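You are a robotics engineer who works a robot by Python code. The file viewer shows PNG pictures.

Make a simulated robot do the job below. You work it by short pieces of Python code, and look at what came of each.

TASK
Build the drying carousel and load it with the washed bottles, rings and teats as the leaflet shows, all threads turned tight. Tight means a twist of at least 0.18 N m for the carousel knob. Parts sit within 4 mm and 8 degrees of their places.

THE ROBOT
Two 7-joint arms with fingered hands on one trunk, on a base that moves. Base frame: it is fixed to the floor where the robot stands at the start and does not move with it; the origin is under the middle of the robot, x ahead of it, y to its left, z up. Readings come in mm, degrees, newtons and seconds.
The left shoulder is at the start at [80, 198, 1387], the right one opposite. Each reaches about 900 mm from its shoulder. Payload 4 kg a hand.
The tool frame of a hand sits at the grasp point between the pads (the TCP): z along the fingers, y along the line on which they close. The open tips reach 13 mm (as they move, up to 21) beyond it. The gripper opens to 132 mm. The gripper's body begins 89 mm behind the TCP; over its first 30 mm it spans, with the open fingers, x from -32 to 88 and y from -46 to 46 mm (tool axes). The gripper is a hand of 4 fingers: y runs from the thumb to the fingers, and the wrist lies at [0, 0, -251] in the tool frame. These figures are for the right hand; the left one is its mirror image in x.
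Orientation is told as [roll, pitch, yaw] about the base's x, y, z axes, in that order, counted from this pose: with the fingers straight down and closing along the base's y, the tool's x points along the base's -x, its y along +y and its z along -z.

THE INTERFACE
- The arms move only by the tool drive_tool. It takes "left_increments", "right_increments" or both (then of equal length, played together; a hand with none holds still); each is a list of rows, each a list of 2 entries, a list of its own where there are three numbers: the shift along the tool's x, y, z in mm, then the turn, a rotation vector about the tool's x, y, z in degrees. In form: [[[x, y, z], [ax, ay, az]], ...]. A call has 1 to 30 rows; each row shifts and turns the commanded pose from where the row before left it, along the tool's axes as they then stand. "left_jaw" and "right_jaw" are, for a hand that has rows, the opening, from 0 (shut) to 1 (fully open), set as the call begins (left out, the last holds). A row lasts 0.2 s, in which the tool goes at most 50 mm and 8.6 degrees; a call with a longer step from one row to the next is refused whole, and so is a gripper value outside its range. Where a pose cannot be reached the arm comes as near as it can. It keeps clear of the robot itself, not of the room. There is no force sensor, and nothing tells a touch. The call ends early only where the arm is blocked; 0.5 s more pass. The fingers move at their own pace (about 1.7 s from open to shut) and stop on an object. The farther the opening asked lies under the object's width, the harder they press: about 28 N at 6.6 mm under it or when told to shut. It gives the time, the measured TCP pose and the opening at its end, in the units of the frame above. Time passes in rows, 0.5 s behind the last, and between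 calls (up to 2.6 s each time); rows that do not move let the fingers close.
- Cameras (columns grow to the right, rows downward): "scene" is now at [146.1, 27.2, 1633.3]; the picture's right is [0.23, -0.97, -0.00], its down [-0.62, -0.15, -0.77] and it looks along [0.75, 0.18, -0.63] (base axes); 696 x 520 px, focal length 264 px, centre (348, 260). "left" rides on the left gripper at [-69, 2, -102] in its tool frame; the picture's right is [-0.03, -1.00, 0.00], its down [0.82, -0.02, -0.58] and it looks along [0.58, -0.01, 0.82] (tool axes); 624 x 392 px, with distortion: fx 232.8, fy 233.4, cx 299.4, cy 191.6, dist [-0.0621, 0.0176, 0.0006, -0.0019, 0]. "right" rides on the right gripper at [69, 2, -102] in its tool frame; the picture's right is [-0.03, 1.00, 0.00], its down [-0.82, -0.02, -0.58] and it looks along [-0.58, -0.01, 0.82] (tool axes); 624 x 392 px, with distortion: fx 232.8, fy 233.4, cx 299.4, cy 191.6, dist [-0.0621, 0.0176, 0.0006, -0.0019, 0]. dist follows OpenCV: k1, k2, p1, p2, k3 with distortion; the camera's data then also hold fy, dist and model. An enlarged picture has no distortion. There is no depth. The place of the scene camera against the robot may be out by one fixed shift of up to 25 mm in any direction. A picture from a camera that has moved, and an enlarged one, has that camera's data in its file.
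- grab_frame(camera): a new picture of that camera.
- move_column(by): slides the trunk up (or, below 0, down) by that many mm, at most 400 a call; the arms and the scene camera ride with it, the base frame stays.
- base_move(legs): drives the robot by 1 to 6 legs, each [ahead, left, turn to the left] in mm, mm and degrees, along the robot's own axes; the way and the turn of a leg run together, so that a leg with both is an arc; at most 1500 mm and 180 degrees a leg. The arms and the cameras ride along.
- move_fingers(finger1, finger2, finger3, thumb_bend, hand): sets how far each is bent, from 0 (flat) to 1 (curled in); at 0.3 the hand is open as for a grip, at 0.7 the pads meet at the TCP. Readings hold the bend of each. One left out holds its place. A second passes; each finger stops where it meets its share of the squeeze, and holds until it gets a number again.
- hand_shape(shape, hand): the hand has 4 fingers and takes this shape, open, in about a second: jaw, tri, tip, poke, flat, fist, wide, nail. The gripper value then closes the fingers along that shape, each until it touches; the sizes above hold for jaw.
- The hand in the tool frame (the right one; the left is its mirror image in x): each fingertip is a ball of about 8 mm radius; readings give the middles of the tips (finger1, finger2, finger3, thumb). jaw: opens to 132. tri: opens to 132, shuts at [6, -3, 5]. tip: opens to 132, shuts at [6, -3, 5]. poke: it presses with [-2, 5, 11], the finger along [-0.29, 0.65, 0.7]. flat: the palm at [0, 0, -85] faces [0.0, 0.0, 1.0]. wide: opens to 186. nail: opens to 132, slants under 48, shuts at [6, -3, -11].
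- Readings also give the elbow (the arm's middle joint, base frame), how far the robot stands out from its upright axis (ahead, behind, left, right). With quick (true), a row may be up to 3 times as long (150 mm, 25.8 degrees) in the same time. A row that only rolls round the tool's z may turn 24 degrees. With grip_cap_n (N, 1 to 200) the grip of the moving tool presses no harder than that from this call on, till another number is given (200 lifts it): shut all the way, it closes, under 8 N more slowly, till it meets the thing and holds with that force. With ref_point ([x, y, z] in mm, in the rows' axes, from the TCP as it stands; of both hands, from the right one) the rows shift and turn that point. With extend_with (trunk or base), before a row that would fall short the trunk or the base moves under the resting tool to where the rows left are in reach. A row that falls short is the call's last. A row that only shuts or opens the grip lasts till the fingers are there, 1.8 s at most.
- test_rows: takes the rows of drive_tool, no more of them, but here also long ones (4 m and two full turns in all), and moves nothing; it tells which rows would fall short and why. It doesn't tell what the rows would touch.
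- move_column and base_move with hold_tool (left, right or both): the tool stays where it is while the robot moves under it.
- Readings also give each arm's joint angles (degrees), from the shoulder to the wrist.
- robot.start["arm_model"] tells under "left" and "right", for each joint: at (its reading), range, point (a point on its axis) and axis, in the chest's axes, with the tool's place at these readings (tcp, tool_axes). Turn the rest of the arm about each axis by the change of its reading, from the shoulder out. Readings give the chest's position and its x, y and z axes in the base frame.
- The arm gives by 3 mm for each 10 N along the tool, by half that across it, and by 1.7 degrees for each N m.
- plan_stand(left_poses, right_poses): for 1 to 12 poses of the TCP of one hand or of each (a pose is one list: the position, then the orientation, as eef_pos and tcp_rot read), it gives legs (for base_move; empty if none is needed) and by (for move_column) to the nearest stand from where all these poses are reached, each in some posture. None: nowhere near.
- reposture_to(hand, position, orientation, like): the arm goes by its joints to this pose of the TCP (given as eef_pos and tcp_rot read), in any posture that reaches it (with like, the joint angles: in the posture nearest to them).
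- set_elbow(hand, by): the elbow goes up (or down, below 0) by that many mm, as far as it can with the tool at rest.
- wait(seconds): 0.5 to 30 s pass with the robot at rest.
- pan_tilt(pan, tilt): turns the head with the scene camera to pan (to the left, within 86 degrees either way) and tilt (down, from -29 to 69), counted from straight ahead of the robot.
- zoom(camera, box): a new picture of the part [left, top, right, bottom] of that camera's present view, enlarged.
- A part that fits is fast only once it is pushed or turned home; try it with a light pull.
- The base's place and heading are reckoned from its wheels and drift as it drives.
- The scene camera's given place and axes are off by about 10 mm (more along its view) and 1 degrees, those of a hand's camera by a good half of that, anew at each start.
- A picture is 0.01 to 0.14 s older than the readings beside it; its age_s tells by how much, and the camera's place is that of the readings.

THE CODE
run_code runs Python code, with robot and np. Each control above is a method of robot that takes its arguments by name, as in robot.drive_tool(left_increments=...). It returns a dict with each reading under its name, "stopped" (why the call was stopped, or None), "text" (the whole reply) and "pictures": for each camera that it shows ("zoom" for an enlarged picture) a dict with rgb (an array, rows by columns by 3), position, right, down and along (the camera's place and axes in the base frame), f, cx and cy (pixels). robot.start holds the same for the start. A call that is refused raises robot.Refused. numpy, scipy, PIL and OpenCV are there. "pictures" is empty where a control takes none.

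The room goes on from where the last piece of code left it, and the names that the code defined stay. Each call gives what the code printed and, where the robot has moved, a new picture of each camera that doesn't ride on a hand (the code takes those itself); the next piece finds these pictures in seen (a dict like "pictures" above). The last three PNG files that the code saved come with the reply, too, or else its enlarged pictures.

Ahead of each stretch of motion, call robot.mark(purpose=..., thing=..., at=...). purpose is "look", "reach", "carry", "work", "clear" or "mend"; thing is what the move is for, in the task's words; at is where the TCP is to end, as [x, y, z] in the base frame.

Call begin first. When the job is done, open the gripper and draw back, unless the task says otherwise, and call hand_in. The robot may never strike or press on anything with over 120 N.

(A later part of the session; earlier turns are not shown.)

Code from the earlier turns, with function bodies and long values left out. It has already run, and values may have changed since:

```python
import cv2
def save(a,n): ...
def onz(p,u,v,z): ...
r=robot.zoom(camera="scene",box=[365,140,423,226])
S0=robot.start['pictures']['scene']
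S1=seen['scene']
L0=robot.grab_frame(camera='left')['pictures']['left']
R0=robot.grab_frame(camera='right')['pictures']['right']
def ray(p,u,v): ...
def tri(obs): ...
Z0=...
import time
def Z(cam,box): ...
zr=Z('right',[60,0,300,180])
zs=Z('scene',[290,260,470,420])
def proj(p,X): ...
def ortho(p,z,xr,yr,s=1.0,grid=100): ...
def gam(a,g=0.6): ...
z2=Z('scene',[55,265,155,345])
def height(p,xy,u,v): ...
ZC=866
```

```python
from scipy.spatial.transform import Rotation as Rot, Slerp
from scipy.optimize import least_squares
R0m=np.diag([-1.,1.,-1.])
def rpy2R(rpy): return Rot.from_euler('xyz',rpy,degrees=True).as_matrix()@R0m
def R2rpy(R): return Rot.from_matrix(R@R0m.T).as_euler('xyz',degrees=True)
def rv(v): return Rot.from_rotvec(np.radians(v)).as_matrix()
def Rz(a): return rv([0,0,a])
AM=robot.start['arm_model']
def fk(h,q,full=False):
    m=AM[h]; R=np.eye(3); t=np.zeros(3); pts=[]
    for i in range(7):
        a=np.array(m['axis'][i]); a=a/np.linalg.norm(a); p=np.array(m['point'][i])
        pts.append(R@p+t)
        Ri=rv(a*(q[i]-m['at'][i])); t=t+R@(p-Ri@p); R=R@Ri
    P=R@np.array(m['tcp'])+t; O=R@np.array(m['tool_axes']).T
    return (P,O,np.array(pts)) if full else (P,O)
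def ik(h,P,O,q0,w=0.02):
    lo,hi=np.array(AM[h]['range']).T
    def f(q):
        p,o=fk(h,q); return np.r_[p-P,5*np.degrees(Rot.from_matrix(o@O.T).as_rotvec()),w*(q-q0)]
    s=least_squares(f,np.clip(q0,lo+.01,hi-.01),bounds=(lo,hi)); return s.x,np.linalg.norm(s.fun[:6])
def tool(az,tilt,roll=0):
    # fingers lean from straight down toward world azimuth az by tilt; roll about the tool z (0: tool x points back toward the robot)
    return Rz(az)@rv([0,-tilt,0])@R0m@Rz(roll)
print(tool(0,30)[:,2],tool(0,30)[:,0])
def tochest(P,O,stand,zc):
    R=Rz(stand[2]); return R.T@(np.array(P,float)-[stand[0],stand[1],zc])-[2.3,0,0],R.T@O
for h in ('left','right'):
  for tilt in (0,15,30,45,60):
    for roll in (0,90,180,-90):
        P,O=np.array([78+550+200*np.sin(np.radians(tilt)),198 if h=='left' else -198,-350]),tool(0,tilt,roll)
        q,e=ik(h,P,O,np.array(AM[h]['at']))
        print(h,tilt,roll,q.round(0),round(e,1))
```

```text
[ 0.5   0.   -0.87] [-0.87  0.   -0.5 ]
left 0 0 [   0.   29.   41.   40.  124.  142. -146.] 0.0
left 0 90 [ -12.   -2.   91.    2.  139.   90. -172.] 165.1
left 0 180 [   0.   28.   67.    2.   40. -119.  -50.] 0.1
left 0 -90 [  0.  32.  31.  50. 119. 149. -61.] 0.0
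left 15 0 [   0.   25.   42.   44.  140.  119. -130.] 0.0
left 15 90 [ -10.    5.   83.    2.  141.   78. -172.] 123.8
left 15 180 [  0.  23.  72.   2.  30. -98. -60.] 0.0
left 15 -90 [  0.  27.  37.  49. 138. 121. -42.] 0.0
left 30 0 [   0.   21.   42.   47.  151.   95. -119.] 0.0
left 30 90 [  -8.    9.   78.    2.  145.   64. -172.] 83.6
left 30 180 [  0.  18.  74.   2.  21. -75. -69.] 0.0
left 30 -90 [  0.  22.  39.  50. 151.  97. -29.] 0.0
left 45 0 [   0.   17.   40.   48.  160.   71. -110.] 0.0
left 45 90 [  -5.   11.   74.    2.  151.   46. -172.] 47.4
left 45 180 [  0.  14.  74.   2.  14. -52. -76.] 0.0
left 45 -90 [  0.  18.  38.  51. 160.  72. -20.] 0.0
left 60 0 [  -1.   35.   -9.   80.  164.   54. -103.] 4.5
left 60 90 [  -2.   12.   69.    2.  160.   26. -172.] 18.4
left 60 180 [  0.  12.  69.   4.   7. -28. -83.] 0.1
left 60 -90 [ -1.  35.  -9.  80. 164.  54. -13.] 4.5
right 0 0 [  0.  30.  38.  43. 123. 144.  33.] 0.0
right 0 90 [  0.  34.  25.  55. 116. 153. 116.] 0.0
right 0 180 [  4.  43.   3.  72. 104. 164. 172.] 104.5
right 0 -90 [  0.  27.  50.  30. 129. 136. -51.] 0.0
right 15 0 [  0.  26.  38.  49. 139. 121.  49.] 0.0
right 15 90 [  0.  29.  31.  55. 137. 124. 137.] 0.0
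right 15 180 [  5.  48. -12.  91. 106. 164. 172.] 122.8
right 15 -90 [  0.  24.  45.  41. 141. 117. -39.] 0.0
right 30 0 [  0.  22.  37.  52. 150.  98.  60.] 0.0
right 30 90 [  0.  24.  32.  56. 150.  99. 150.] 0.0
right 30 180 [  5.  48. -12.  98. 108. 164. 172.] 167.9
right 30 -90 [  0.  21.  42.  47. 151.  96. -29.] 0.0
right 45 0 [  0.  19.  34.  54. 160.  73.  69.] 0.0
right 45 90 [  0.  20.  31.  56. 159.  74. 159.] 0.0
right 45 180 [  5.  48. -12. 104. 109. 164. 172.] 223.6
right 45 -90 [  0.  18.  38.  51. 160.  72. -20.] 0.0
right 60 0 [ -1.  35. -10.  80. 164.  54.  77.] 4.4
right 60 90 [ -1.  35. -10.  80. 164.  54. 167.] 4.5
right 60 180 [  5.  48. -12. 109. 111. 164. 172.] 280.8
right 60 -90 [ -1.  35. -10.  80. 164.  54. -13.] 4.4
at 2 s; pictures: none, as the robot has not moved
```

```python
from scipy.interpolate import CubicSpline
ST={'r':r}
LOG=[]
def upd(r):
    if 'left_eef_pos' in r: ST['r']=r
    if r.get('stopped'): print('STOPPED:',r['stopped'])
    return r
def pose(h='left',r=None):
    r=r or ST['r']; return np.array(r[h+'_eef_pos'],float),rpy2R(r[h+'_tcp_rot'])
def brief(h='left'):
    r=ST['r']; print('t',r['time'],'pos',r[h+'_eef_pos'],'rot',r[h+'_tcp_rot'],'w',r[h+'_grip_width'],'q',r[h+'_joint angles'],'elb',r[h+'_elbow'],'base',r['robot x, y, heading'],'chestz',r['chest position'][2])
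def dense(wps,blend=40):
    # wps: list of (P,R); returns finely sampled poses with rounded corners
    Ps=np.array([w[0] for w in wps],float); Rs=Rot.from_matrix(np.array([w[1] for w in wps]))
    L=[max(np.linalg.norm(Ps[i+1]-Ps[i]),5.5*np.degrees((Rs[i+1]*Rs[i].inv()).magnitude()),1e-3) for i in range(len(wps)-1)]
    s=np.r_[0,np.cumsum(L)]; n=max(int(s[-1]*2),40); u=np.linspace(0,s[-1],n)
    P=np.stack([np.interp(u,s,Ps[:,k]) for k in range(3)],1)
    for i in range(1,len(wps)-1):
        b=min(blend,L[i-1]/2,L[i]/2); m=np.abs(u-s[i])<b
        A=Ps[i]+(Ps[i-1]-Ps[i])*b/L[i-1]; B=Ps[i]+(Ps[i+1]-Ps[i])*b/L[i]; t=((u[m]-s[i]+b)/(2*b))[:,None]
        P[m]=(1-t)**2*A+2*t*(1-t)*Ps[i]+t*t*B
    return u,P,Slerp(s,Rs)
def plan(wps,v=42,blend=40,n=None,end=0.25,start=0.4):
    u,P,sl=dense(wps,blend); L=u[-1]
    def prof(n):
        w=np.ones(n); 
        for k,f in enumerate((start,(1+start)/2+.05)):
            if k<n: w[k]=min(w[k],f)
        for k,f in enumerate((end,(1+2*end)/3+.05,(2+end)/3+.05)):
            if k<n: w[n-1-k]=min(w[n-1-k],f)
        return np.minimum(w,1)
    if n is None:
        n=1
        while prof(n).sum()*v<L: n+=1
    w=prof(n); ss=np.minimum(np.cumsum(w)/w.sum()*L,L)
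    Pp=np.stack([np.interp(ss,u,P[:,k]) for k in range(3)],1); Rp=sl(ss).as_matrix()
    return list(zip(Pp,Rp))
def rows_of(p0,poses):
    P,R=p0; rows=[]
    for Pn,Rn in poses:
        rows.append([[round(float(x),3) for x in R.T@(Pn-P)],[round(float(x),3) for x in np.degrees(Rot.from_matrix(R.T@Rn).as_rotvec())]]); P,R=Pn,Rn
    return rows
def mk(wps,h='left',p0=None,**k):
    p0=p0 or pose(h); return rows_of(p0,plan([p0]+list(wps),**k))
def test(wps,h='left',**k):
    rows=mk(wps,h,**k); print(len(rows),'rows'); t=robot.test_rows(**{h+'_increments':rows[:30]}); print(t['text']); return rows
def go(wps,h='left',jaw=None,cap=None,**k):
    rows=mk(wps,h,**k)
    for i in range(0,len(rows),30):
        kw={h+'_increments':rows[i:i+30]}
        if jaw is not None and i==0: kw[h+'_jaw']=float(jaw)
        if cap is not None and i==0: kw['grip_cap_n']=cap
        r=upd(robot.drive_tool(**kw))
        if r['stopped']: break
    P,R=pose(h); print('rows',len(rows),'err',P-wps[-1][0],np.degrees(Rot.from_matrix(R@wps[-1][1].T).as_rotvec()).round(2))
    return r
ST['r']={**robot.start}
rr=robot.grab_frame(camera='scene'); print(rr.keys())
ST['r']['left_eef_pos']=[344.4,179.7,1046.8]; ST['r']['right_eef_pos']=[540.4,-148.3,1047.1]
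wl=[(np.array([365,205,1075.]),tool(0,0,-75)),(np.array([385,235,1100.]),tool(25,0,-180+25))]
wl=[(np.array([365,205,1075.]),tool(0,0,-75)),(np.array([385,235,1100.]),tool(0,0,-150))]
rl=test(wl)
print(tool(0,0,-150)[:,0], tool(30,0,180)[:,0])
rrw=test([(np.array([310,-330,1060.]),tool(-25,0,0))],'right',n=len(rl))
```

```text
dict_keys(['stopped', 'text', 'taken', 'pictures'])
22 rows
left hand would fall short: row 3, 5, 7, 9, 11, 13, 15, 17, 19 (row 3: joint 3, 6 at its end (1 is at the shoulder); short by 6.0 mm and 8.0 degrees; no clear posture reaches the last pose from here; it does with the base -141.0 mm ahead and 141.0 to the left; it does with the tool turned by [4.0, -14.0, 0.0] degrees about the base axes; with extend_with the robot looks for a place from which the rows are in reach)
left fingertips at the last pose, as now bent (base frame): [[331.0, 179.0, 1095.0], [362.0, 161.0, 1095.0], [437.0, 289.0, 1096.0], [405.0, 308.0, 1095.0]]
[ 0.87 -0.5   0.  ] [0.87 0.5  0.  ]
22 rows
right hand would fall short: row 12, 13, 14, 15, 16, 17, 18, 19, 20, 21, 22 (row 12: the arm would meet the robot's body; short by 13.0 mm and 1.0 degrees; no clear posture reaches the last pose from here; it does with the base -71.0 mm ahead and 71.0 to the left; it does with the tool turned by [10.0, -28.0, 0.0] degrees about the base axes; with extend_with the robot looks for a place from which the rows are in reach)
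right fingertips at the last pose, as now bent (base frame): [[323.0, -256.0, 1056.0], [356.0, -271.0, 1056.0], [293.0, -405.0, 1056.0], [261.0, -390.0, 1056.0]]
at 2 s; pictures: scene
```

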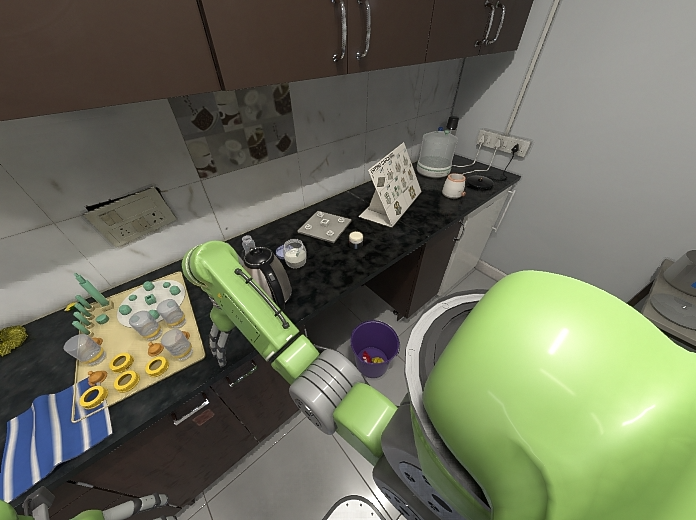

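```python
def T(az,tilt): return tool(az,tilt,-179.999)
wl=[(np.array([450,330,1070.]),tool(20,10,-90)),(np.array([440,480,1090.]),T(38,20))]
rl=test(wl)
for tgt in ([360,-230,1040.],[375,-280,1040.],[390,-330,1040.]):
    rrw=test([(np.array(tgt),tool(-10,0,0))],'right',n=len(rl))
```

```text
31 rows
left hand would fall short: row 6, 7, 8, 9, 10, 11 (row 6: the arm would meet the robot's body; short by 13.0 mm and 8.0 degrees; another posture of the arm reaches the last pose; with extend_with the robot looks for a place from which the rows are in reach)
left fingertips at the last pose, as now bent (base frame): [[471.0, 408.0, 1079.0], [498.0, 428.0, 1091.0], [411.0, 548.0, 1092.0], [383.0, 528.0, 1080.0]]
31 rows
right hand would fall short: row 30 (row 30: the arm would meet the robot's body; short by 4.0 mm and 0.0 degrees; no clear posture reaches the last pose from here; it does with the base -71.0 mm ahead and 71.0 to the left; it does with the tool turned by [-3.0, -15.0, 0.0] degrees about the base axes; with extend_with the robot looks for a place from which the rows are in reach)
right fingertips at the last pose, as now bent (base frame): [[355.0, -154.0, 1037.0], [391.0, -160.0, 1037.0], [365.0, -306.0, 1037.0], [330.0, -300.0, 1037.0]]
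31 rows
right hand would fall short: row 23, 24, 25, 26, 27, 28, 29, 30 (row 23: the arm would meet the robot's body; short by 7.0 mm and 0.0 degrees; no clear posture reaches the last pose from here; it does with the base 0.0 mm ahead and 100.0 to the left; it does with the tool turned by [-15.0, 3.0, 0.0] degrees about the base axes; with extend_with the robot looks for a place from which the rows are in reach)
right fingertips at the last pose, as now bent (base frame): [[370.0, -204.0, 1037.0], [405.0, -210.0, 1037.0], [380.0, -356.0, 1037.0], [344.0, -349.0, 1037.0]]
31 rows
every row is in reach
right fingertips at the last pose, as now bent (base frame): [[385.0, -253.0, 1037.0], [420.0, -260.0, 1037.0], [395.0, -405.0, 1037.0], [359.0, -399.0, 1037.0]]
at 2 s; pictures: scene
```

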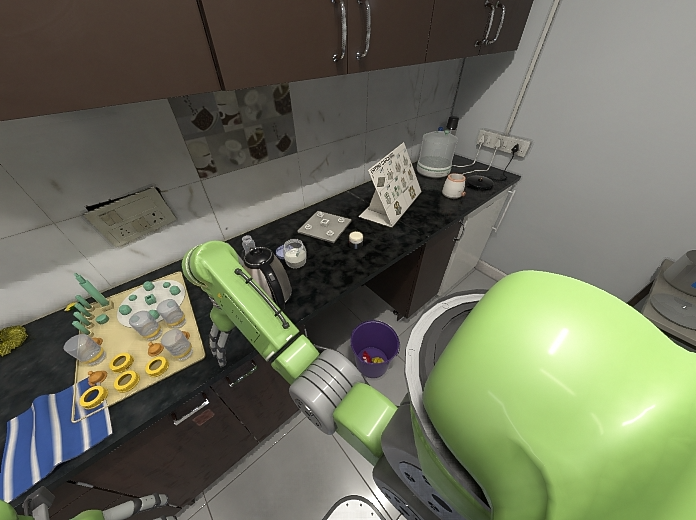

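```python
def T(az,tilt): return tool(az,tilt,180)
wl=[(np.array([510,260,1070.]),tool(15,12,-75)),(np.array([470,480,1090.]),T(36,20))]
rl=mk(wl,n=30,blend=150)
rrw=mk([(np.array([390,-330,1040.]),tool(-10,0,0))],'right',n=30)
print(max(np.linalg.norm(x[1]) for x in rl))
print(robot.test_rows(left_increments=rl,right_increments=rrw)['text'])
```

```text
7.786739690011475
every row is in reach
left fingertips at the last pose, as now bent (base frame): [[500.0, 411.0, 1080.0], [528.0, 431.0, 1092.0], [441.0, 550.0, 1092.0], [414.0, 531.0, 1080.0]]
right fingertips at the last pose, as now bent (base frame): [[384.0, -255.0, 1034.0], [419.0, -261.0, 1034.0], [393.0, -407.0, 1034.0], [358.0, -401.0, 1034.0]]
at 2 s; pictures: scene
```

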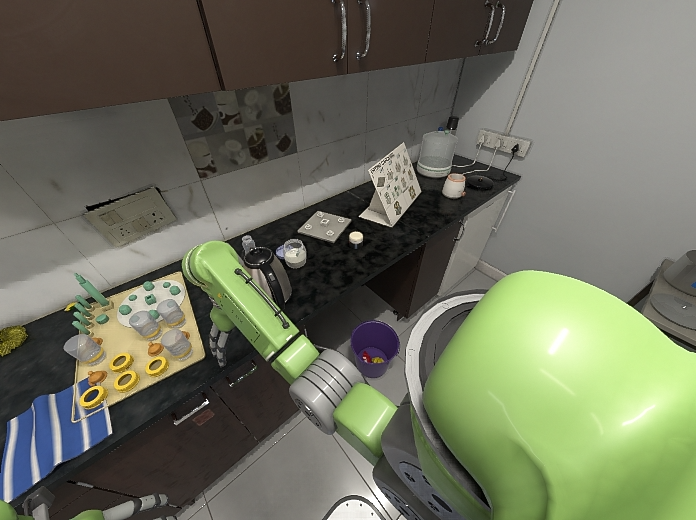

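```python
robot.mark(purpose="reach",thing="first peg",at=[470,480,1090])
r=upd(robot.drive_tool(left_increments=rl,right_increments=rrw))
brief();brief('right')
print(pose()[0]-wl[-1][0],np.degrees(Rot.from_matrix(pose()[1]@wl[-1][1].T).as_rotvec()))
S2=robot.grab_frame(camera='scene')['pictures']['scene']
zk=Z('scene',[215,205,345,320])
L1=robot.grab_frame(camera='left')['pictures']['left']
save(zk['rgb'],'a.png');save(cv2.resize(L1['rgb'],None,fx=1.6,fy=1.6,interpolation=cv2.INTER_CUBIC),'b.png')
print(r['left_fingertips'])
```

```text
t 8.8 pos [469.6, 480.0, 1091.7] rot [0.1, 20.1, -144.1] w 131.9 q [36.3, 2.3, 43.1, 89.6, 115.6, 153.4, 25.1] elb [202.6, 287.3, 1141.4] base [0.3, -1.5, -0.0] chestz 1398.0
t 8.8 pos [388.4, -330.4, 1040.2] rot [0.3, 0.0, -10.1] w 131.8 q [23.7, -38.5, 87.8, 67.8, 109.2, 160.6, 5.5] elb [118.6, -216.5, 1182.3] base [0.3, -1.5, -0.0] chestz 1398.0
[-0.4  0.   1.7] [-0.02 -0.14 -0.13]
[[-18.3, 73.8, 4.4], [17.4, 73.8, 5.7], [18.0, -73.8, 5.0], [-17.4, -73.9, 4.7]]
at 9 s; pictures: scene, a.png, b.png
```

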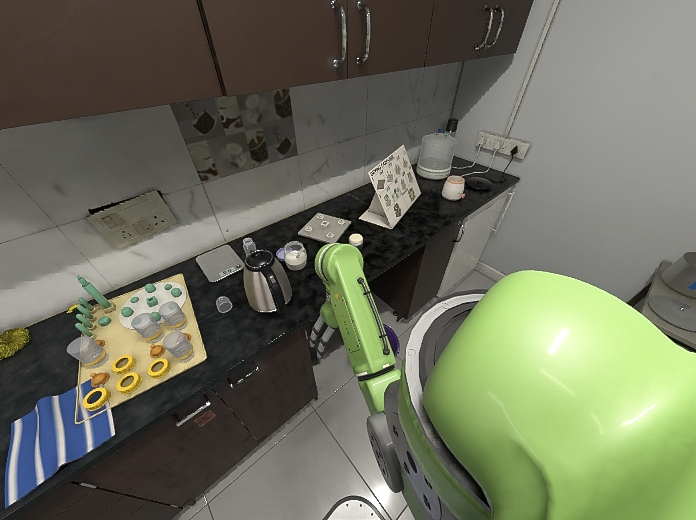

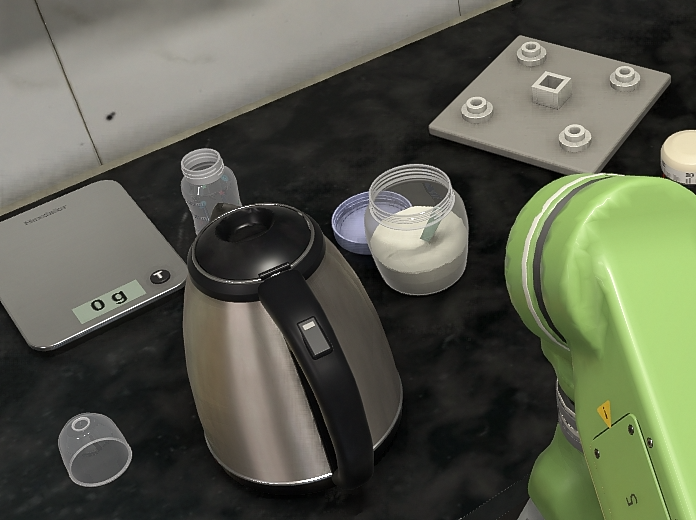

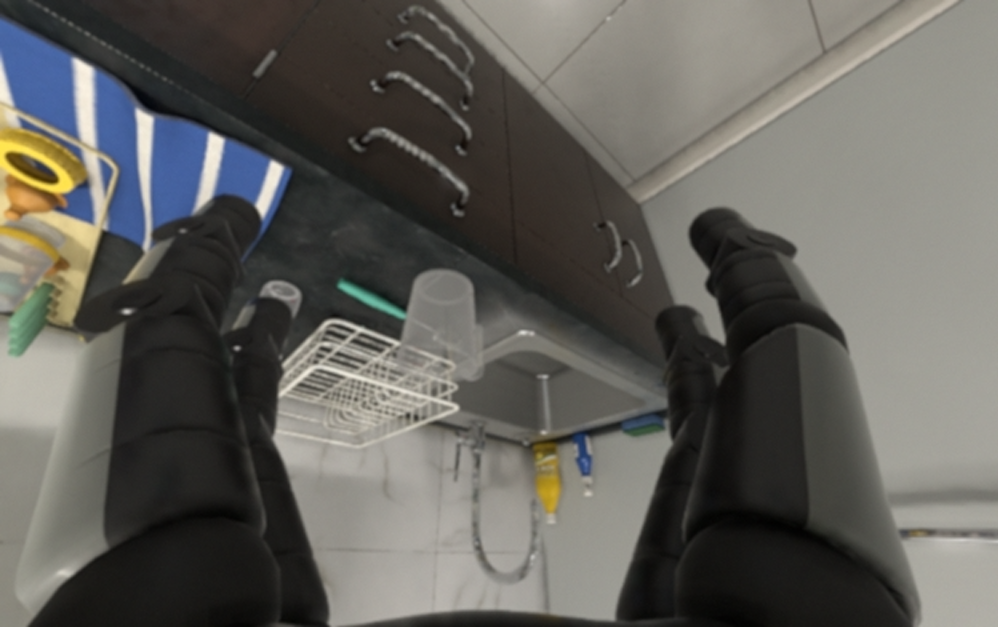

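```python
for n,(b,t) in dict(kettle=((303,415),(250,228)),jar=((419,258),(411,192)),).items():
    X=onz(zk,*b,ZC); print(n,X,height(zk,X,*t))
print('bottle top',tri([(zk,201,160),(S0,0,0)]) if 0 else onz(zk,201,160,975))
def view(cam,center,half,p=None,W=None):
    # zoom about an original-picture pixel
    w,h=(696,520) if cam=='scene' else (624,392)
    hx=half; hy=half*h/w
    cx=min(max(center[0],hx),w-hx); cy=min(max(center[1],hy),h-hy)
    return Z(cam,[cx-hx,cy-hy,cx+hx,cy+hy])
def tips(h='left',r=None):
    r=r or ST['r']; P,R=pose(h,r); return P+np.array(r[h+'_fingertips'])@R.T
def draw_sphere(im,p,C,rad,col=(255,0,0),s=1):
    d=C-p['position']; D=np.linalg.norm(d); d=d/D; a=np.cross(d,[0,0,1.]); a/=np.linalg.norm(a); b=np.cross(d,a)
    t=np.linspace(0,2*np.pi,60)[:,None]; k=rad/D
    pts=p['position']+D*(1-k*k)*d+rad*np.sqrt(1-k*k)*(np.cos(t)*a+np.sin(t)*b)
    for u,v in proj(p,pts): cv2.circle(im,(int(round(u*s)),int(round(v*s))),1,col,-1)
TZ=[]; ims=[]
for C in tips():
    z=view('left',proj(L1,C),52); TZ.append(z); im=gam(z['rgb'],0.6).copy(); draw_sphere(im,z,C,8); ims.append(im); print(z['f'],im.shape)
h=min(i.shape[0] for i in ims);w=min(i.shape[1] for i in ims)
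save(np.vstack([np.hstack([i[:h,:w] for i in ims[:2]]),np.hstack([i[:h,:w] for i in ims[2:]])]),'a.png')
TZr=ST['r']
```

```text
kettle [ 779.95 -329.64  866.  ] (np.float64(1072.7305828593048), np.float64(2.339026072105256))
jar [ 869.34 -515.5   866.  ] (np.float64(946.9667611658172), np.float64(3.3127115896048727))
bottle top [1008.04 -393.3   975.  ]
1312.0 (388, 624, 3)
1334.5 (388, 624, 3)
1321.6 (388, 624, 3)
1295.4 (388, 624, 3)
at 9 s; pictures: a.png
```

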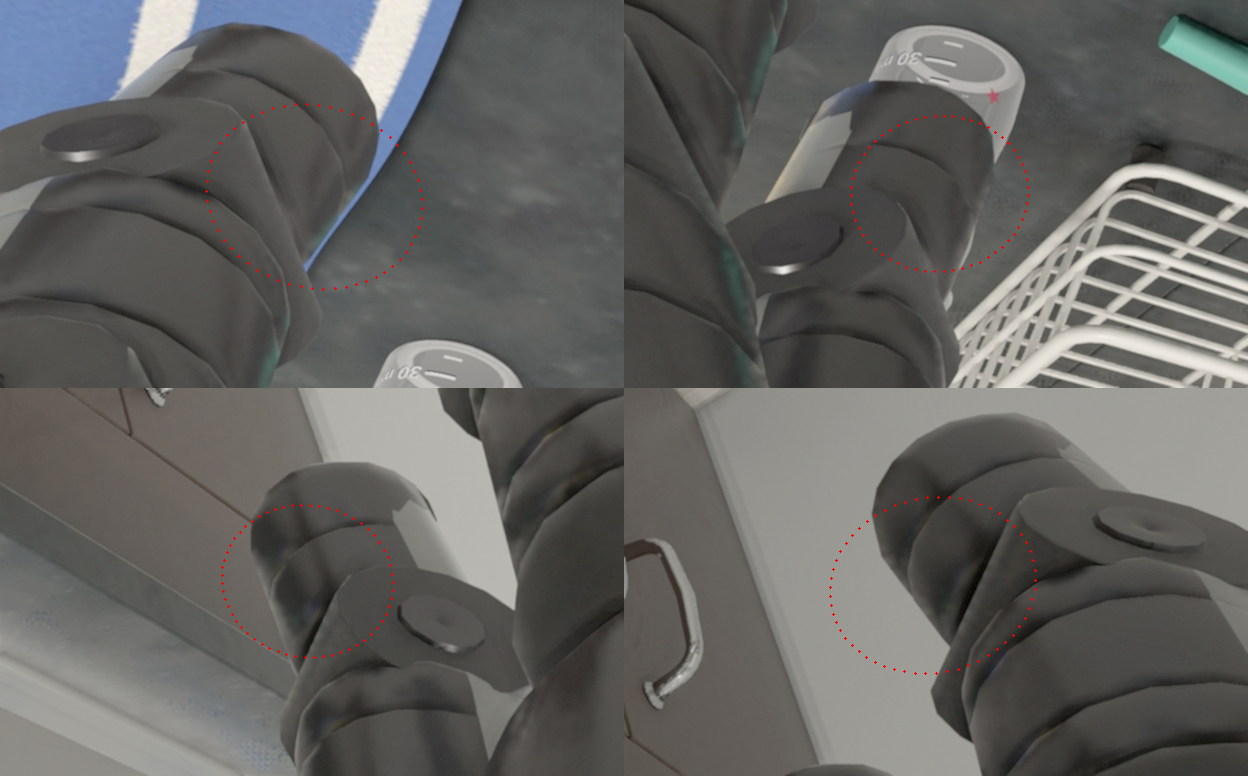

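```python
def mosaic(cam,box,scale=4):
    w,h=(696,520) if cam=='scene' else (624,392)
    base=robot.grab_frame(camera=cam)['pictures'][cam]
    f=base['f']*scale
    x0,y0,x1,y1=box
    W,Hh=int((x1-x0)*scale),int((y1-y0)*scale)
    out={k:base[k] for k in ('position','right','down','along')}; out.update(f=f,cx=(base['cx']-x0)*scale,cy=(base['cy']-y0)*scale)
    img=np.zeros((Hh,W,3),np.uint8); tw,th=w/scale,h/scale
    nx=int(np.ceil((x1-x0-tw)/(tw*.92)))+1 if x1-x0>tw else 1; ny=int(np.ceil((y1-y0-th)/(th*.92)))+1 if y1-y0>th else 1
    for a in np.linspace(x0,max(x0,x1-tw),nx):
        for b in np.linspace(y0,max(y0,y1-th),ny):
            a_=min(max(a,0),w-tw); b_=min(max(b,0),h-th)
            z=Z(cam,[a_,b_,a_+tw,b_+th]); k=f/z['f']
            # pixel centres at +0.5
            M=np.float32([[k,0,out['cx']-k*z['cx']+0.5*k-0.5],[0,k,out['cy']-k*z['cy']+0.5*k-0.5]])
            t=cv2.warpAffine(z['rgb'],M,(W,Hh),flags=cv2.INTER_CUBIC,borderMode=cv2.BORDER_REPLICATE)
            m=cv2.warpAffine(np.ones(z['rgb'].shape[:2],np.uint8),M,(W,Hh),flags=cv2.INTER_NEAREST)>0
            img[m]=t[m]
    out['rgb']=img; out['cam']=cam; out['r']=dict((k,v) for k,v in ST['r'].items() if k not in('pictures','text'))
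    return out
t0=time.time()
M_s2=mosaic('scene',[20,190,380,440],4)
print(time.time()-t0)
def leg_to(x,y,hd,frm=None):
    x0,y0,h0=frm if frm is not None else ST['r']['robot x, y, heading']
    d=Rz(-h0)[:2,:2]@np.array([x-x0,y-y0]); th=np.radians(hd-h0)
    V=np.eye(2) if abs(th)<1e-5 else np.array([[np.sin(th),-(1-np.cos(th))],[1-np.cos(th),np.sin(th)]])/th
    a=np.linalg.solve(V,d); return [round(float(a[0]),1),round(float(a[1]),1),round(float(hd-h0),2)]
lg=leg_to(335,-60,-35); print(lg)
robot.mark(purpose="reach",thing="first peg",at=[995,63,1092])
r=upd(robot.base_move(legs=[lg])); brief(); print(r['text'][:300])
save(M_s2['rgb'],'a.png')
```

```text
15.092873334884644
[342.1, 45.6, -35.0]
t 11.8 pos [991.7, 64.9, 1092.1] rot [0.1, 19.9, -179.4] w 131.9 q [36.2, 2.3, 43.1, 89.5, 115.6, 153.4, 25.1] elb [659.9, 62.4, 1138.8] base [331.2, -56.6, -35.3] chestz 1397.8
time: 11.8
left_eef_pos: [991.7, 64.9, 1092.1]
left_tcp_rot: [0.1, 19.9, -179.4]
left_grip_width: 131.9
left_shape: jaw
left_bend: [0.3, 0.3, 0.3, 0.3]
left_fingertips: [[-18.3, 73.8, 4.4], [17.4, 73.8, 5.7], [18.0, -73.8, 5.0], [-17.4, -73.9, 4.7]]
left_joint angles: [36.2, 2.3, 43.1, 89.5, 115.6,
at 12 s; pictures: scene, a.png
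```

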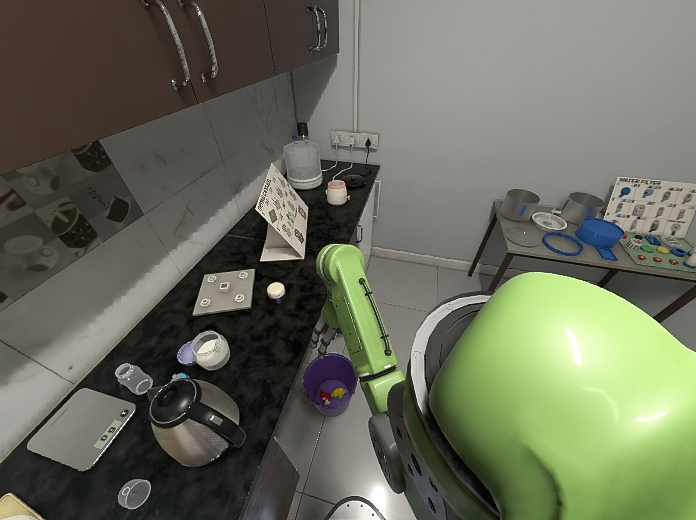

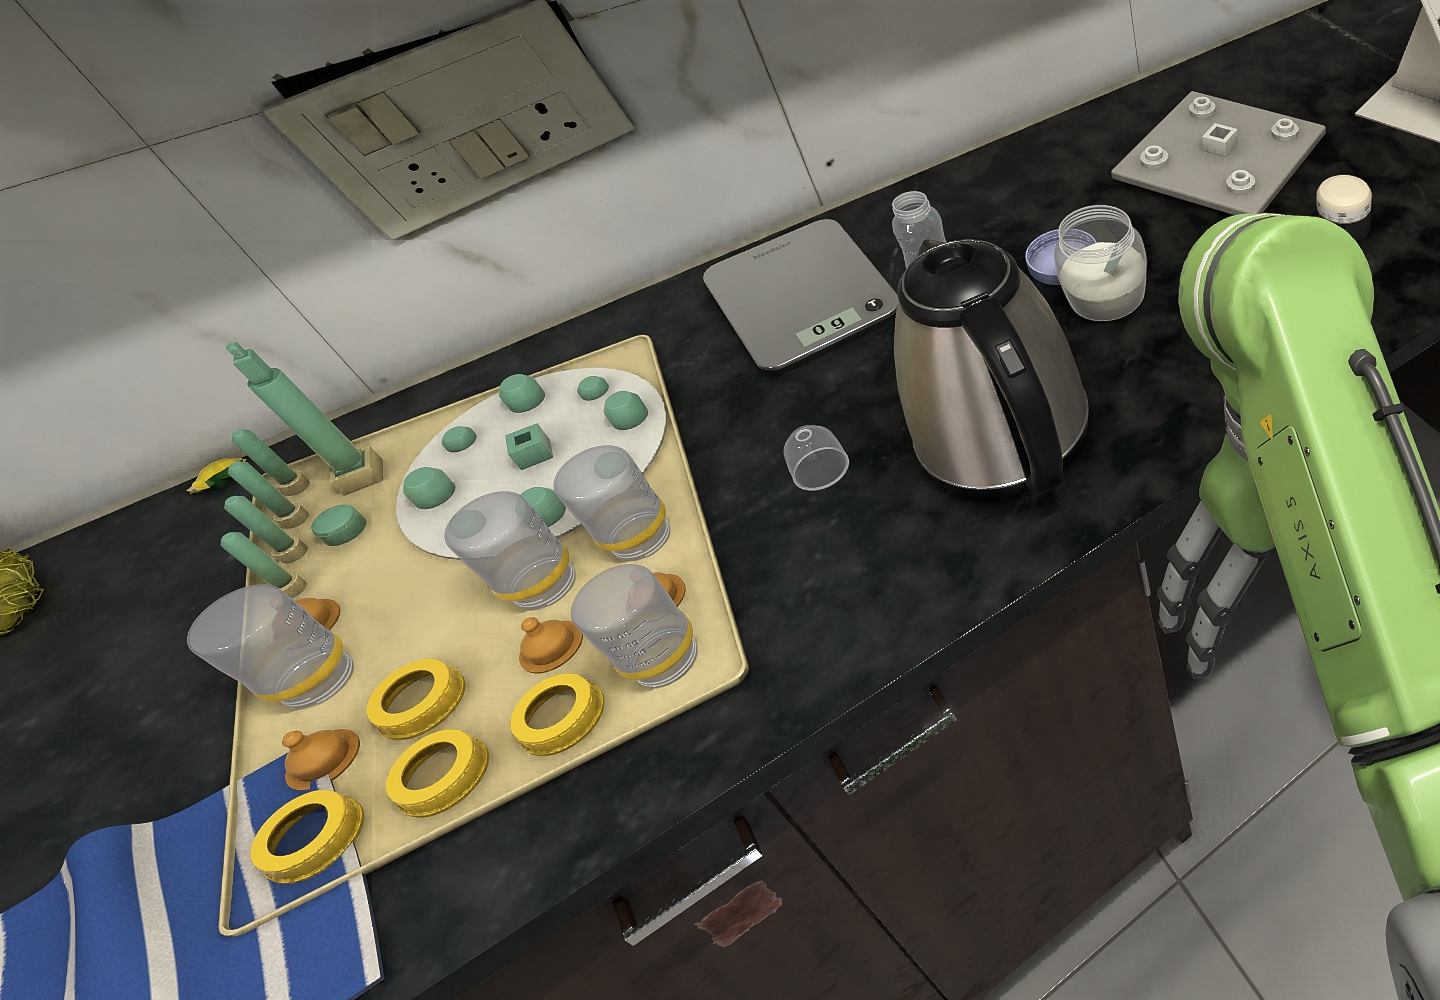

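```python
M_s3=mosaic('scene',[0,240,370,520],3)
zb3=view('scene',(224,291),58)
robot.mark(purpose="look",thing="pegs on the tray",at=[992,65,1092])
r=upd(robot.pan_tilt(pan=36,tilt=48))
M_l2=mosaic('left',[110,40,490,360],3)
save(zb3['rgb'],'a.png');save(M_l2['rgb'],'b.png')
```

```text
at 14 s; pictures: scene, a.png, b.png
```

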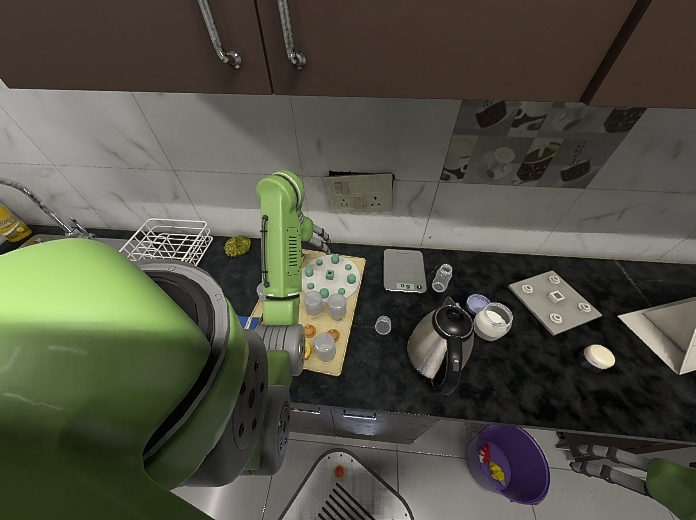

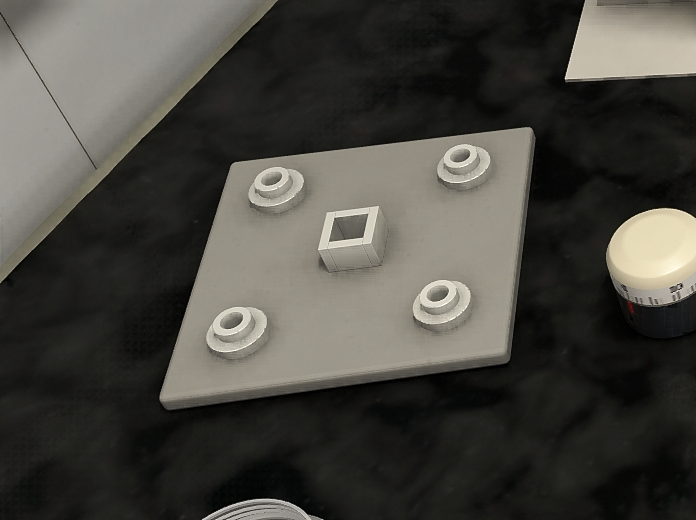

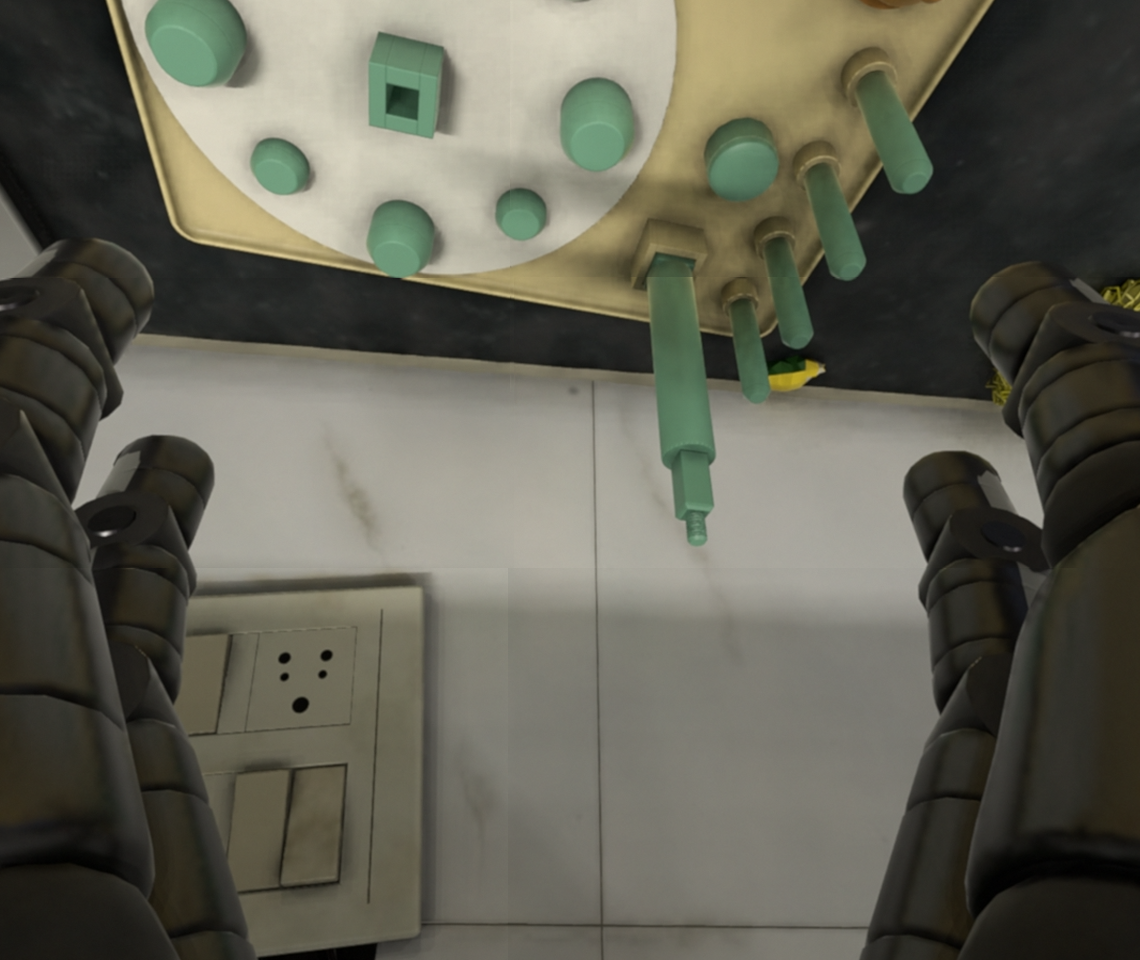

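```python
M_s4=mosaic('scene',[250,160,630,400],4)
for n,(b,t) in dict(p1=((866,66),(911,180)),p2=((815,157),(848,268)),p3=((773,231),(797,338)),p4=((738,291),(757,393)),post=((668,243),(697,539)),knob=((738,148),(746,168))).items():
    X=onz(M_l2,*b,ZC); print(n,X,height(M_l2,X,*t))
save(M_s4['rgb'],'a.png')
```

```text
p1 [1033.37  187.39  866.  ] (np.float64(943.1073093811391), np.float64(2.0557811949149754))
p2 [1074.74  179.63  866.  ] (np.float64(941.9867912933316), np.float64(1.2608829970797422))
p3 [1116.27  171.57  866.  ] (np.float64(940.9546335475123), np.float64(0.9374176617440655))
p4 [1156.97  163.15  866.  ] (np.float64(939.912504149371), np.float64(0.02129786809834209))
post [1126.02  119.11  866.  ] (np.float64(1039.1447321914864), np.float64(1.343315729464863))
knob [1071.75  143.04  866.  ] (np.float64(882.4214064909077), np.float64(1.4415737492866603))
at 14 s; pictures: a.png
```

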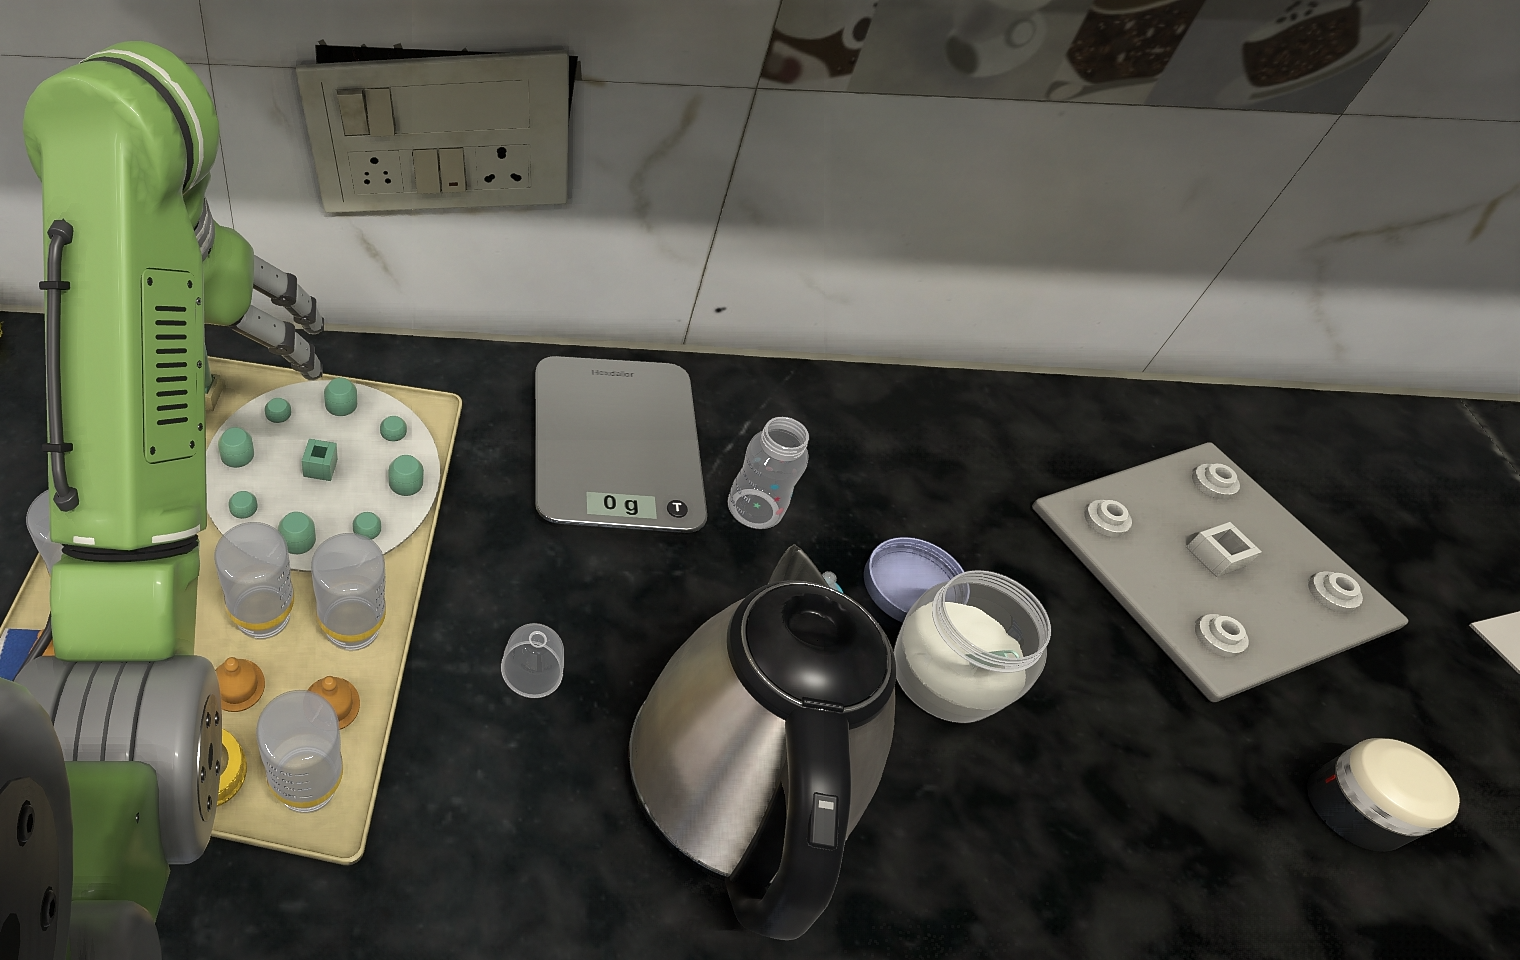

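```python
PIN=np.array([18.,0,7])
def at(X,R,ref=None):
    ref=PIN if ref is None else ref
    return (np.array(X,float)-R@ref,R)
w=at([1022,186,985],T(10,20))
robot.mark(purpose="reach",thing="first peg",at=list(map(float,w[0])))
test([w],v=25)
r=go([w],jaw=0.33,v=25); brief(); print(r['left_fingertips'],r['left_bend'])
M_l3=mosaic('left',[110,20,490,340],3)
im=gam(M_l3['rgb'],.75).copy()
for C in tips(): draw_sphere(im,M_l3,C,8)
save(im,'a.png')
```

```text
9 rows
every row is in reach
left fingertips at the last pose, as now bent (base frame): [[1002.0, 108.0, 974.0], [1035.0, 113.0, 987.0], [1010.0, 259.0, 987.0], [977.0, 253.0, 974.0]]
rows 9 err [2.02 3.55 0.08] [ 0.11 -0.08 -0.17]
t 16.0 pos [1005.0, 186.2, 985.5] rot [-0.1, 20.1, -170.2] w 42.3 q [50.5, 8.7, 21.0, 90.5, 138.2, 124.6, 41.5] elb [644.9, 95.8, 1100.0] base [331.1, -56.6, -35.3] chestz 1393.7
[[-18.8, 28.3, 5.1], [18.0, 28.0, 5.2], [17.7, -28.1, 4.8], [-18.3, -29.0, 5.0]] [0.58, 0.58, 0.58, 0.57]
at 16 s; pictures: scene, a.png
```

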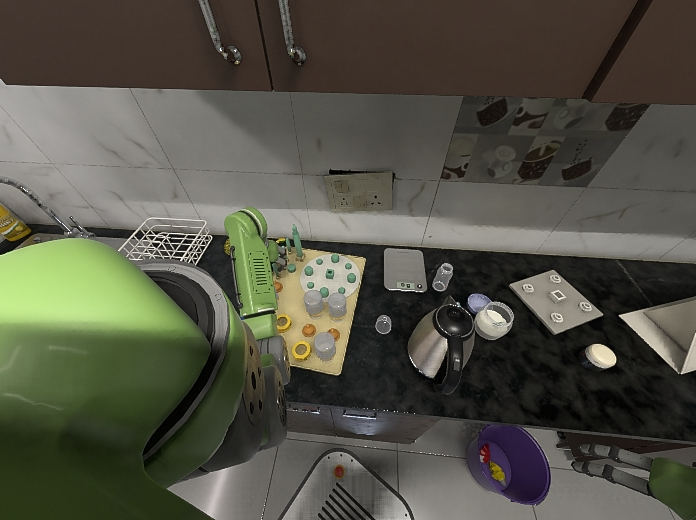

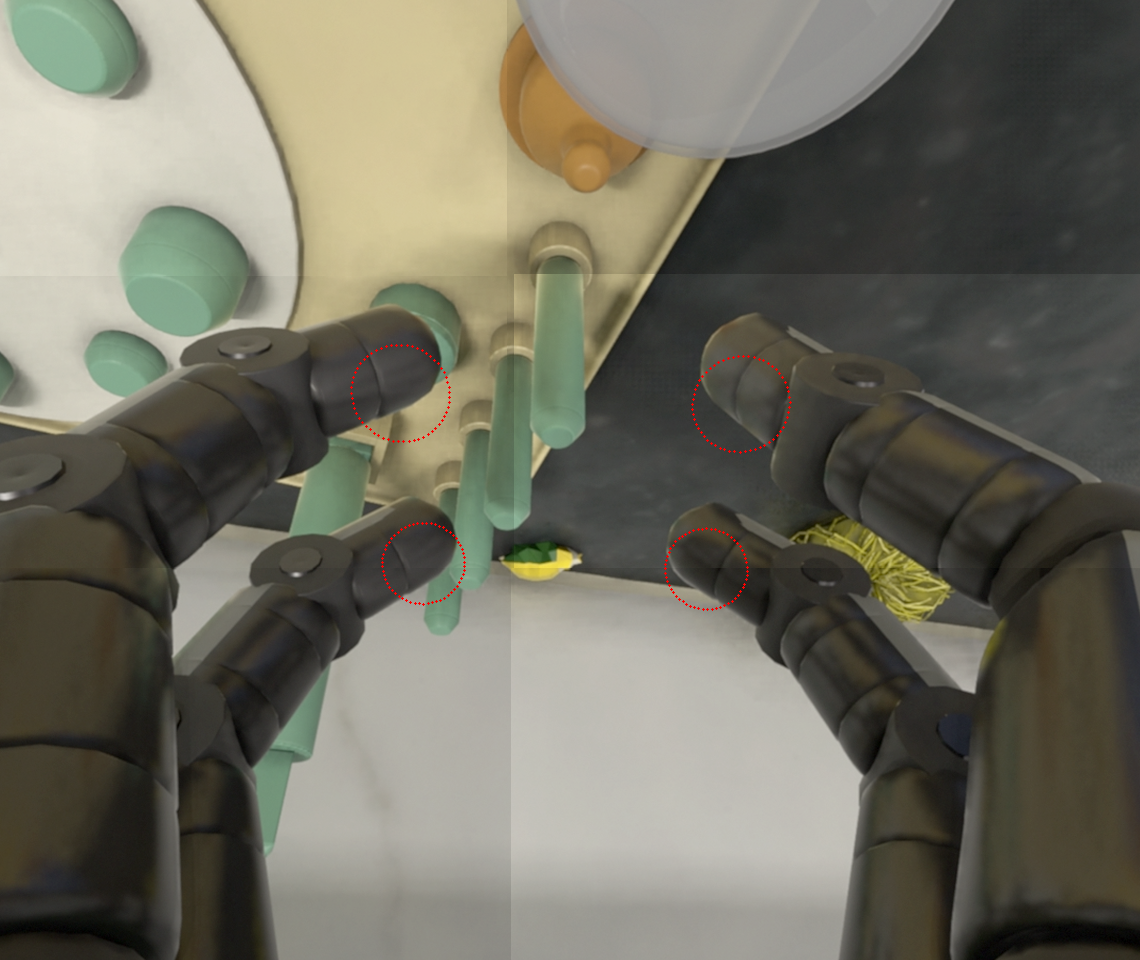

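```python
print(M_l3['position'], pose()[0]+pose()[1]@np.array([-69,2,-102]))
def cam_in_tool(p):
    P,R=pose('left',p['r']); return R.T@(p['position']-P), (R.T@np.array([p['right'],p['down'],p['along']]).T).T
np.set_printoptions(precision=4)
for p in (M_l2,M_l3): print(*cam_in_tool(p))
np.set_printoptions(precision=2)
def crop(p,u,v,h=40,s=5,g=1.0):
    im=cv2.getRectSubPix(p['rgb'],(2*h,2*h),(u-0.5,v-0.5)); im=cv2.resize(im,None,fx=s,fy=s,interpolation=cv2.INTER_CUBIC)
    im=gam(im,g).copy() if g!=1 else im
    for k in range(int(np.ceil((u-h)/10))*10,int(u+h),10):
        x=int((k-u+h)*s); cv2.line(im,(x,0),(x,6),(255,0,0),1)
        if k%20==0: cv2.putText(im,str(k),(x-10,18),0,0.35,(255,0,0),1)
    for k in range(int(np.ceil((v-h)/10))*10,int(v+h),10):
        y=int((k-v+h)*s); cv2.line(im,(0,y),(6,y),(255,0,0),1)
        if k%20==0: cv2.putText(im,str(k),(8,y+4),0,0.35,(255,0,0),1)
    cv2.drawMarker(im,(int(h*s),int(h*s)),(255,0,0),cv2.MARKER_CROSS,9,1)
    return im
def sheet(ims,nc=4,name='a.png'):
    h=max(i.shape[0] for i in ims);w=max(i.shape[1] for i in ims); nr=(len(ims)+nc-1)//nc
    out=np.zeros((nr*h,min(nc,len(ims))*w,3),np.uint8)
    for k,i in enumerate(ims): out[(k//nc)*h:(k//nc)*h+i.shape[0],(k%nc)*w:(k%nc)*w+i.shape[1]]=i
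    save(out,name)
OB={'p1':[(M_l2,912,182),(M_l3,560,438)],'p2':[(M_l2,848,270),(M_l3,507,523)],'p3':[(M_l2,797,341),(M_l3,469,584)],'p4':[(M_l2,757,397),(M_l3,441,630)],
'bigL':[(M_l2,597,146),(M_l3,172,307),(M_s4,234,437)],'smL':[(M_l2,521,220),(M_l3,122,376),(M_s4,277,404)]}
for k,o in OB.items(): print(k,tri(o))
sheet([crop(*o,h=30) for v in OB.values() for o in v],5)
```

```text
[ 905.1  167.3 1057.5] [ 906.98  167.06 1057.57]
[ -68.0825    2.8059 -101.7404] [[-0.0213 -0.9998 -0.0008]
 [ 0.8148 -0.0168 -0.5795]
 [ 0.5793 -0.0129  0.815 ]]
[ -70.7241    1.4413 -102.5536] [[-0.0248 -0.9997  0.0002]
 [ 0.8159 -0.0204 -0.5779]
 [ 0.5777 -0.0141  0.8161]]
p1 (array([1039.52,  190.26,  938.33]), [1.1, 1.1])
p2 (array([1079.65,  181.44,  939.42]), [1.2, 1.2])
p3 (array([1121.96,  173.39,  938.58]), [0.9, 0.9])
p4 (array([1163.36,  165.61,  937.91]), [0.8, 0.8])
bigL (array([1061.38,   77.49,  896.43]), [5.6, 4.8, 10.1])
smL (array([1113.32,   43.87,  880.09]), [7.1, 5.1, 12.1])
at 16 s; pictures: a.png
```

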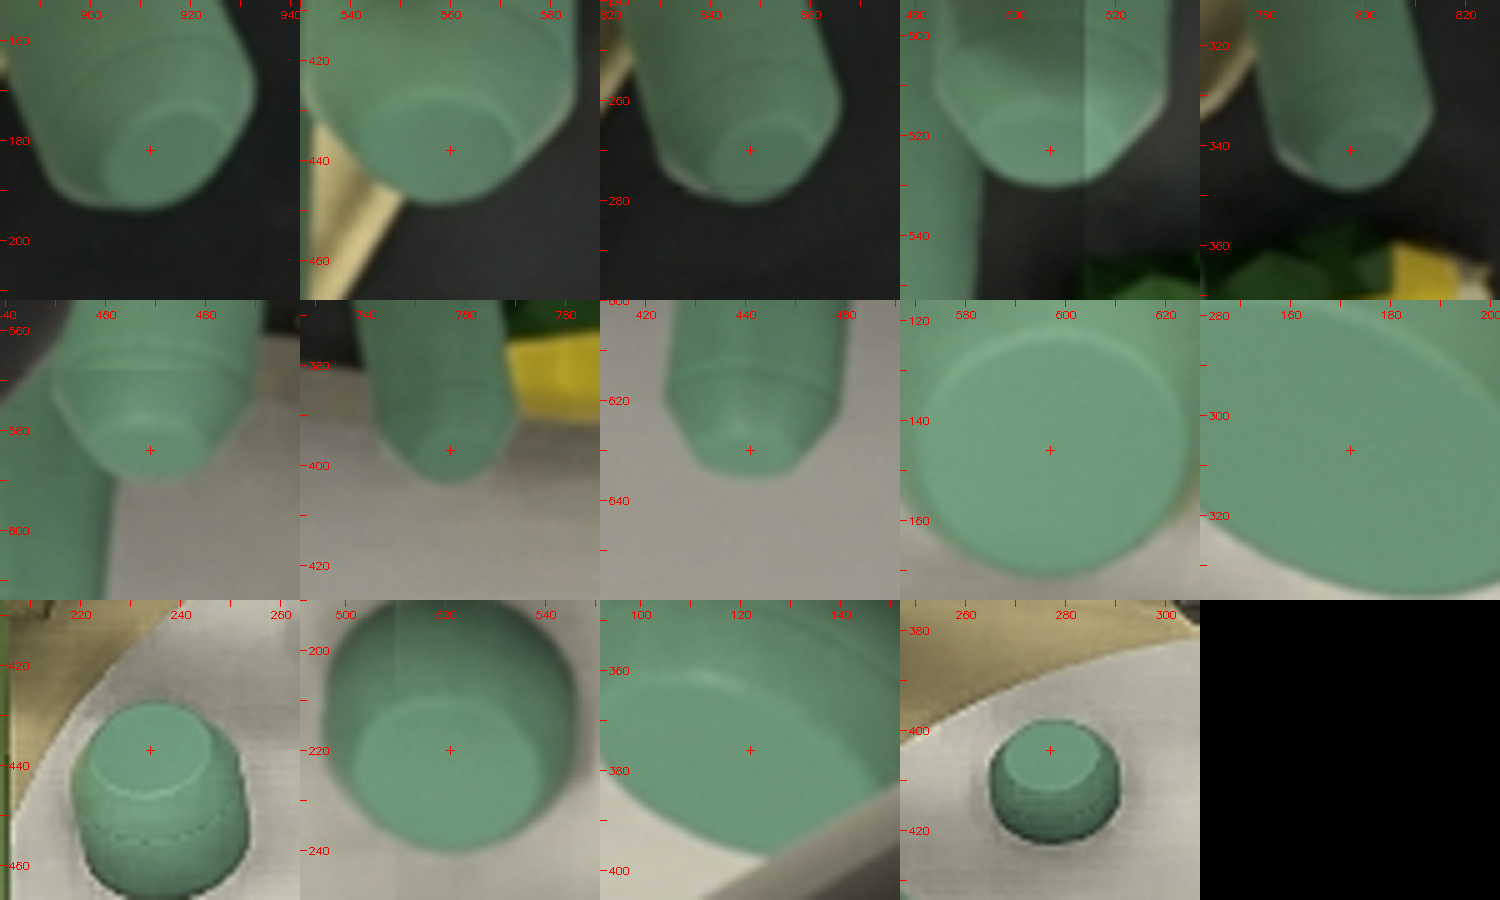

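```python
def m2o(p,u,v,cam='left'):
    # pixel of a virtual picture -> pixel of the raw picture
    b=robot.grab_frame(camera=cam)['pictures'][cam]
    return proj(b,p['position']+100*ray(p,u,v))
zA=view('left',m2o(M_l3,330,360),52); zB=view('left',m2o(M_l3,800,365),52); zC=view('left',m2o(M_l3,370,550),52); zD=view('left',m2o(M_l3,760,555),52)
def gridim(p,g=0.6,step=50):
    im=gam(p['rgb'],g).copy()
    for k in range(0,im.shape[1],step): cv2.line(im,(k,0),(k,6),(255,0,0),1); cv2.putText(im,str(k),(k-10,18),0,0.35,(255,0,0),1)
    for k in range(0,im.shape[0],step): cv2.line(im,(0,k),(6,k),(255,0,0),1); cv2.putText(im,str(k),(8,k+4),0,0.35,(255,0,0),1)
    return im
sheet([gridim(z) for z in (zA,zB,zC,zD)],2); print([z['rgb'].shape for z in (zA,zB,zC,zD)])
```

```text
[(388, 624, 3), (388, 624, 3), (388, 624, 3), (388, 624, 3)]
at 16 s; pictures: a.png
```

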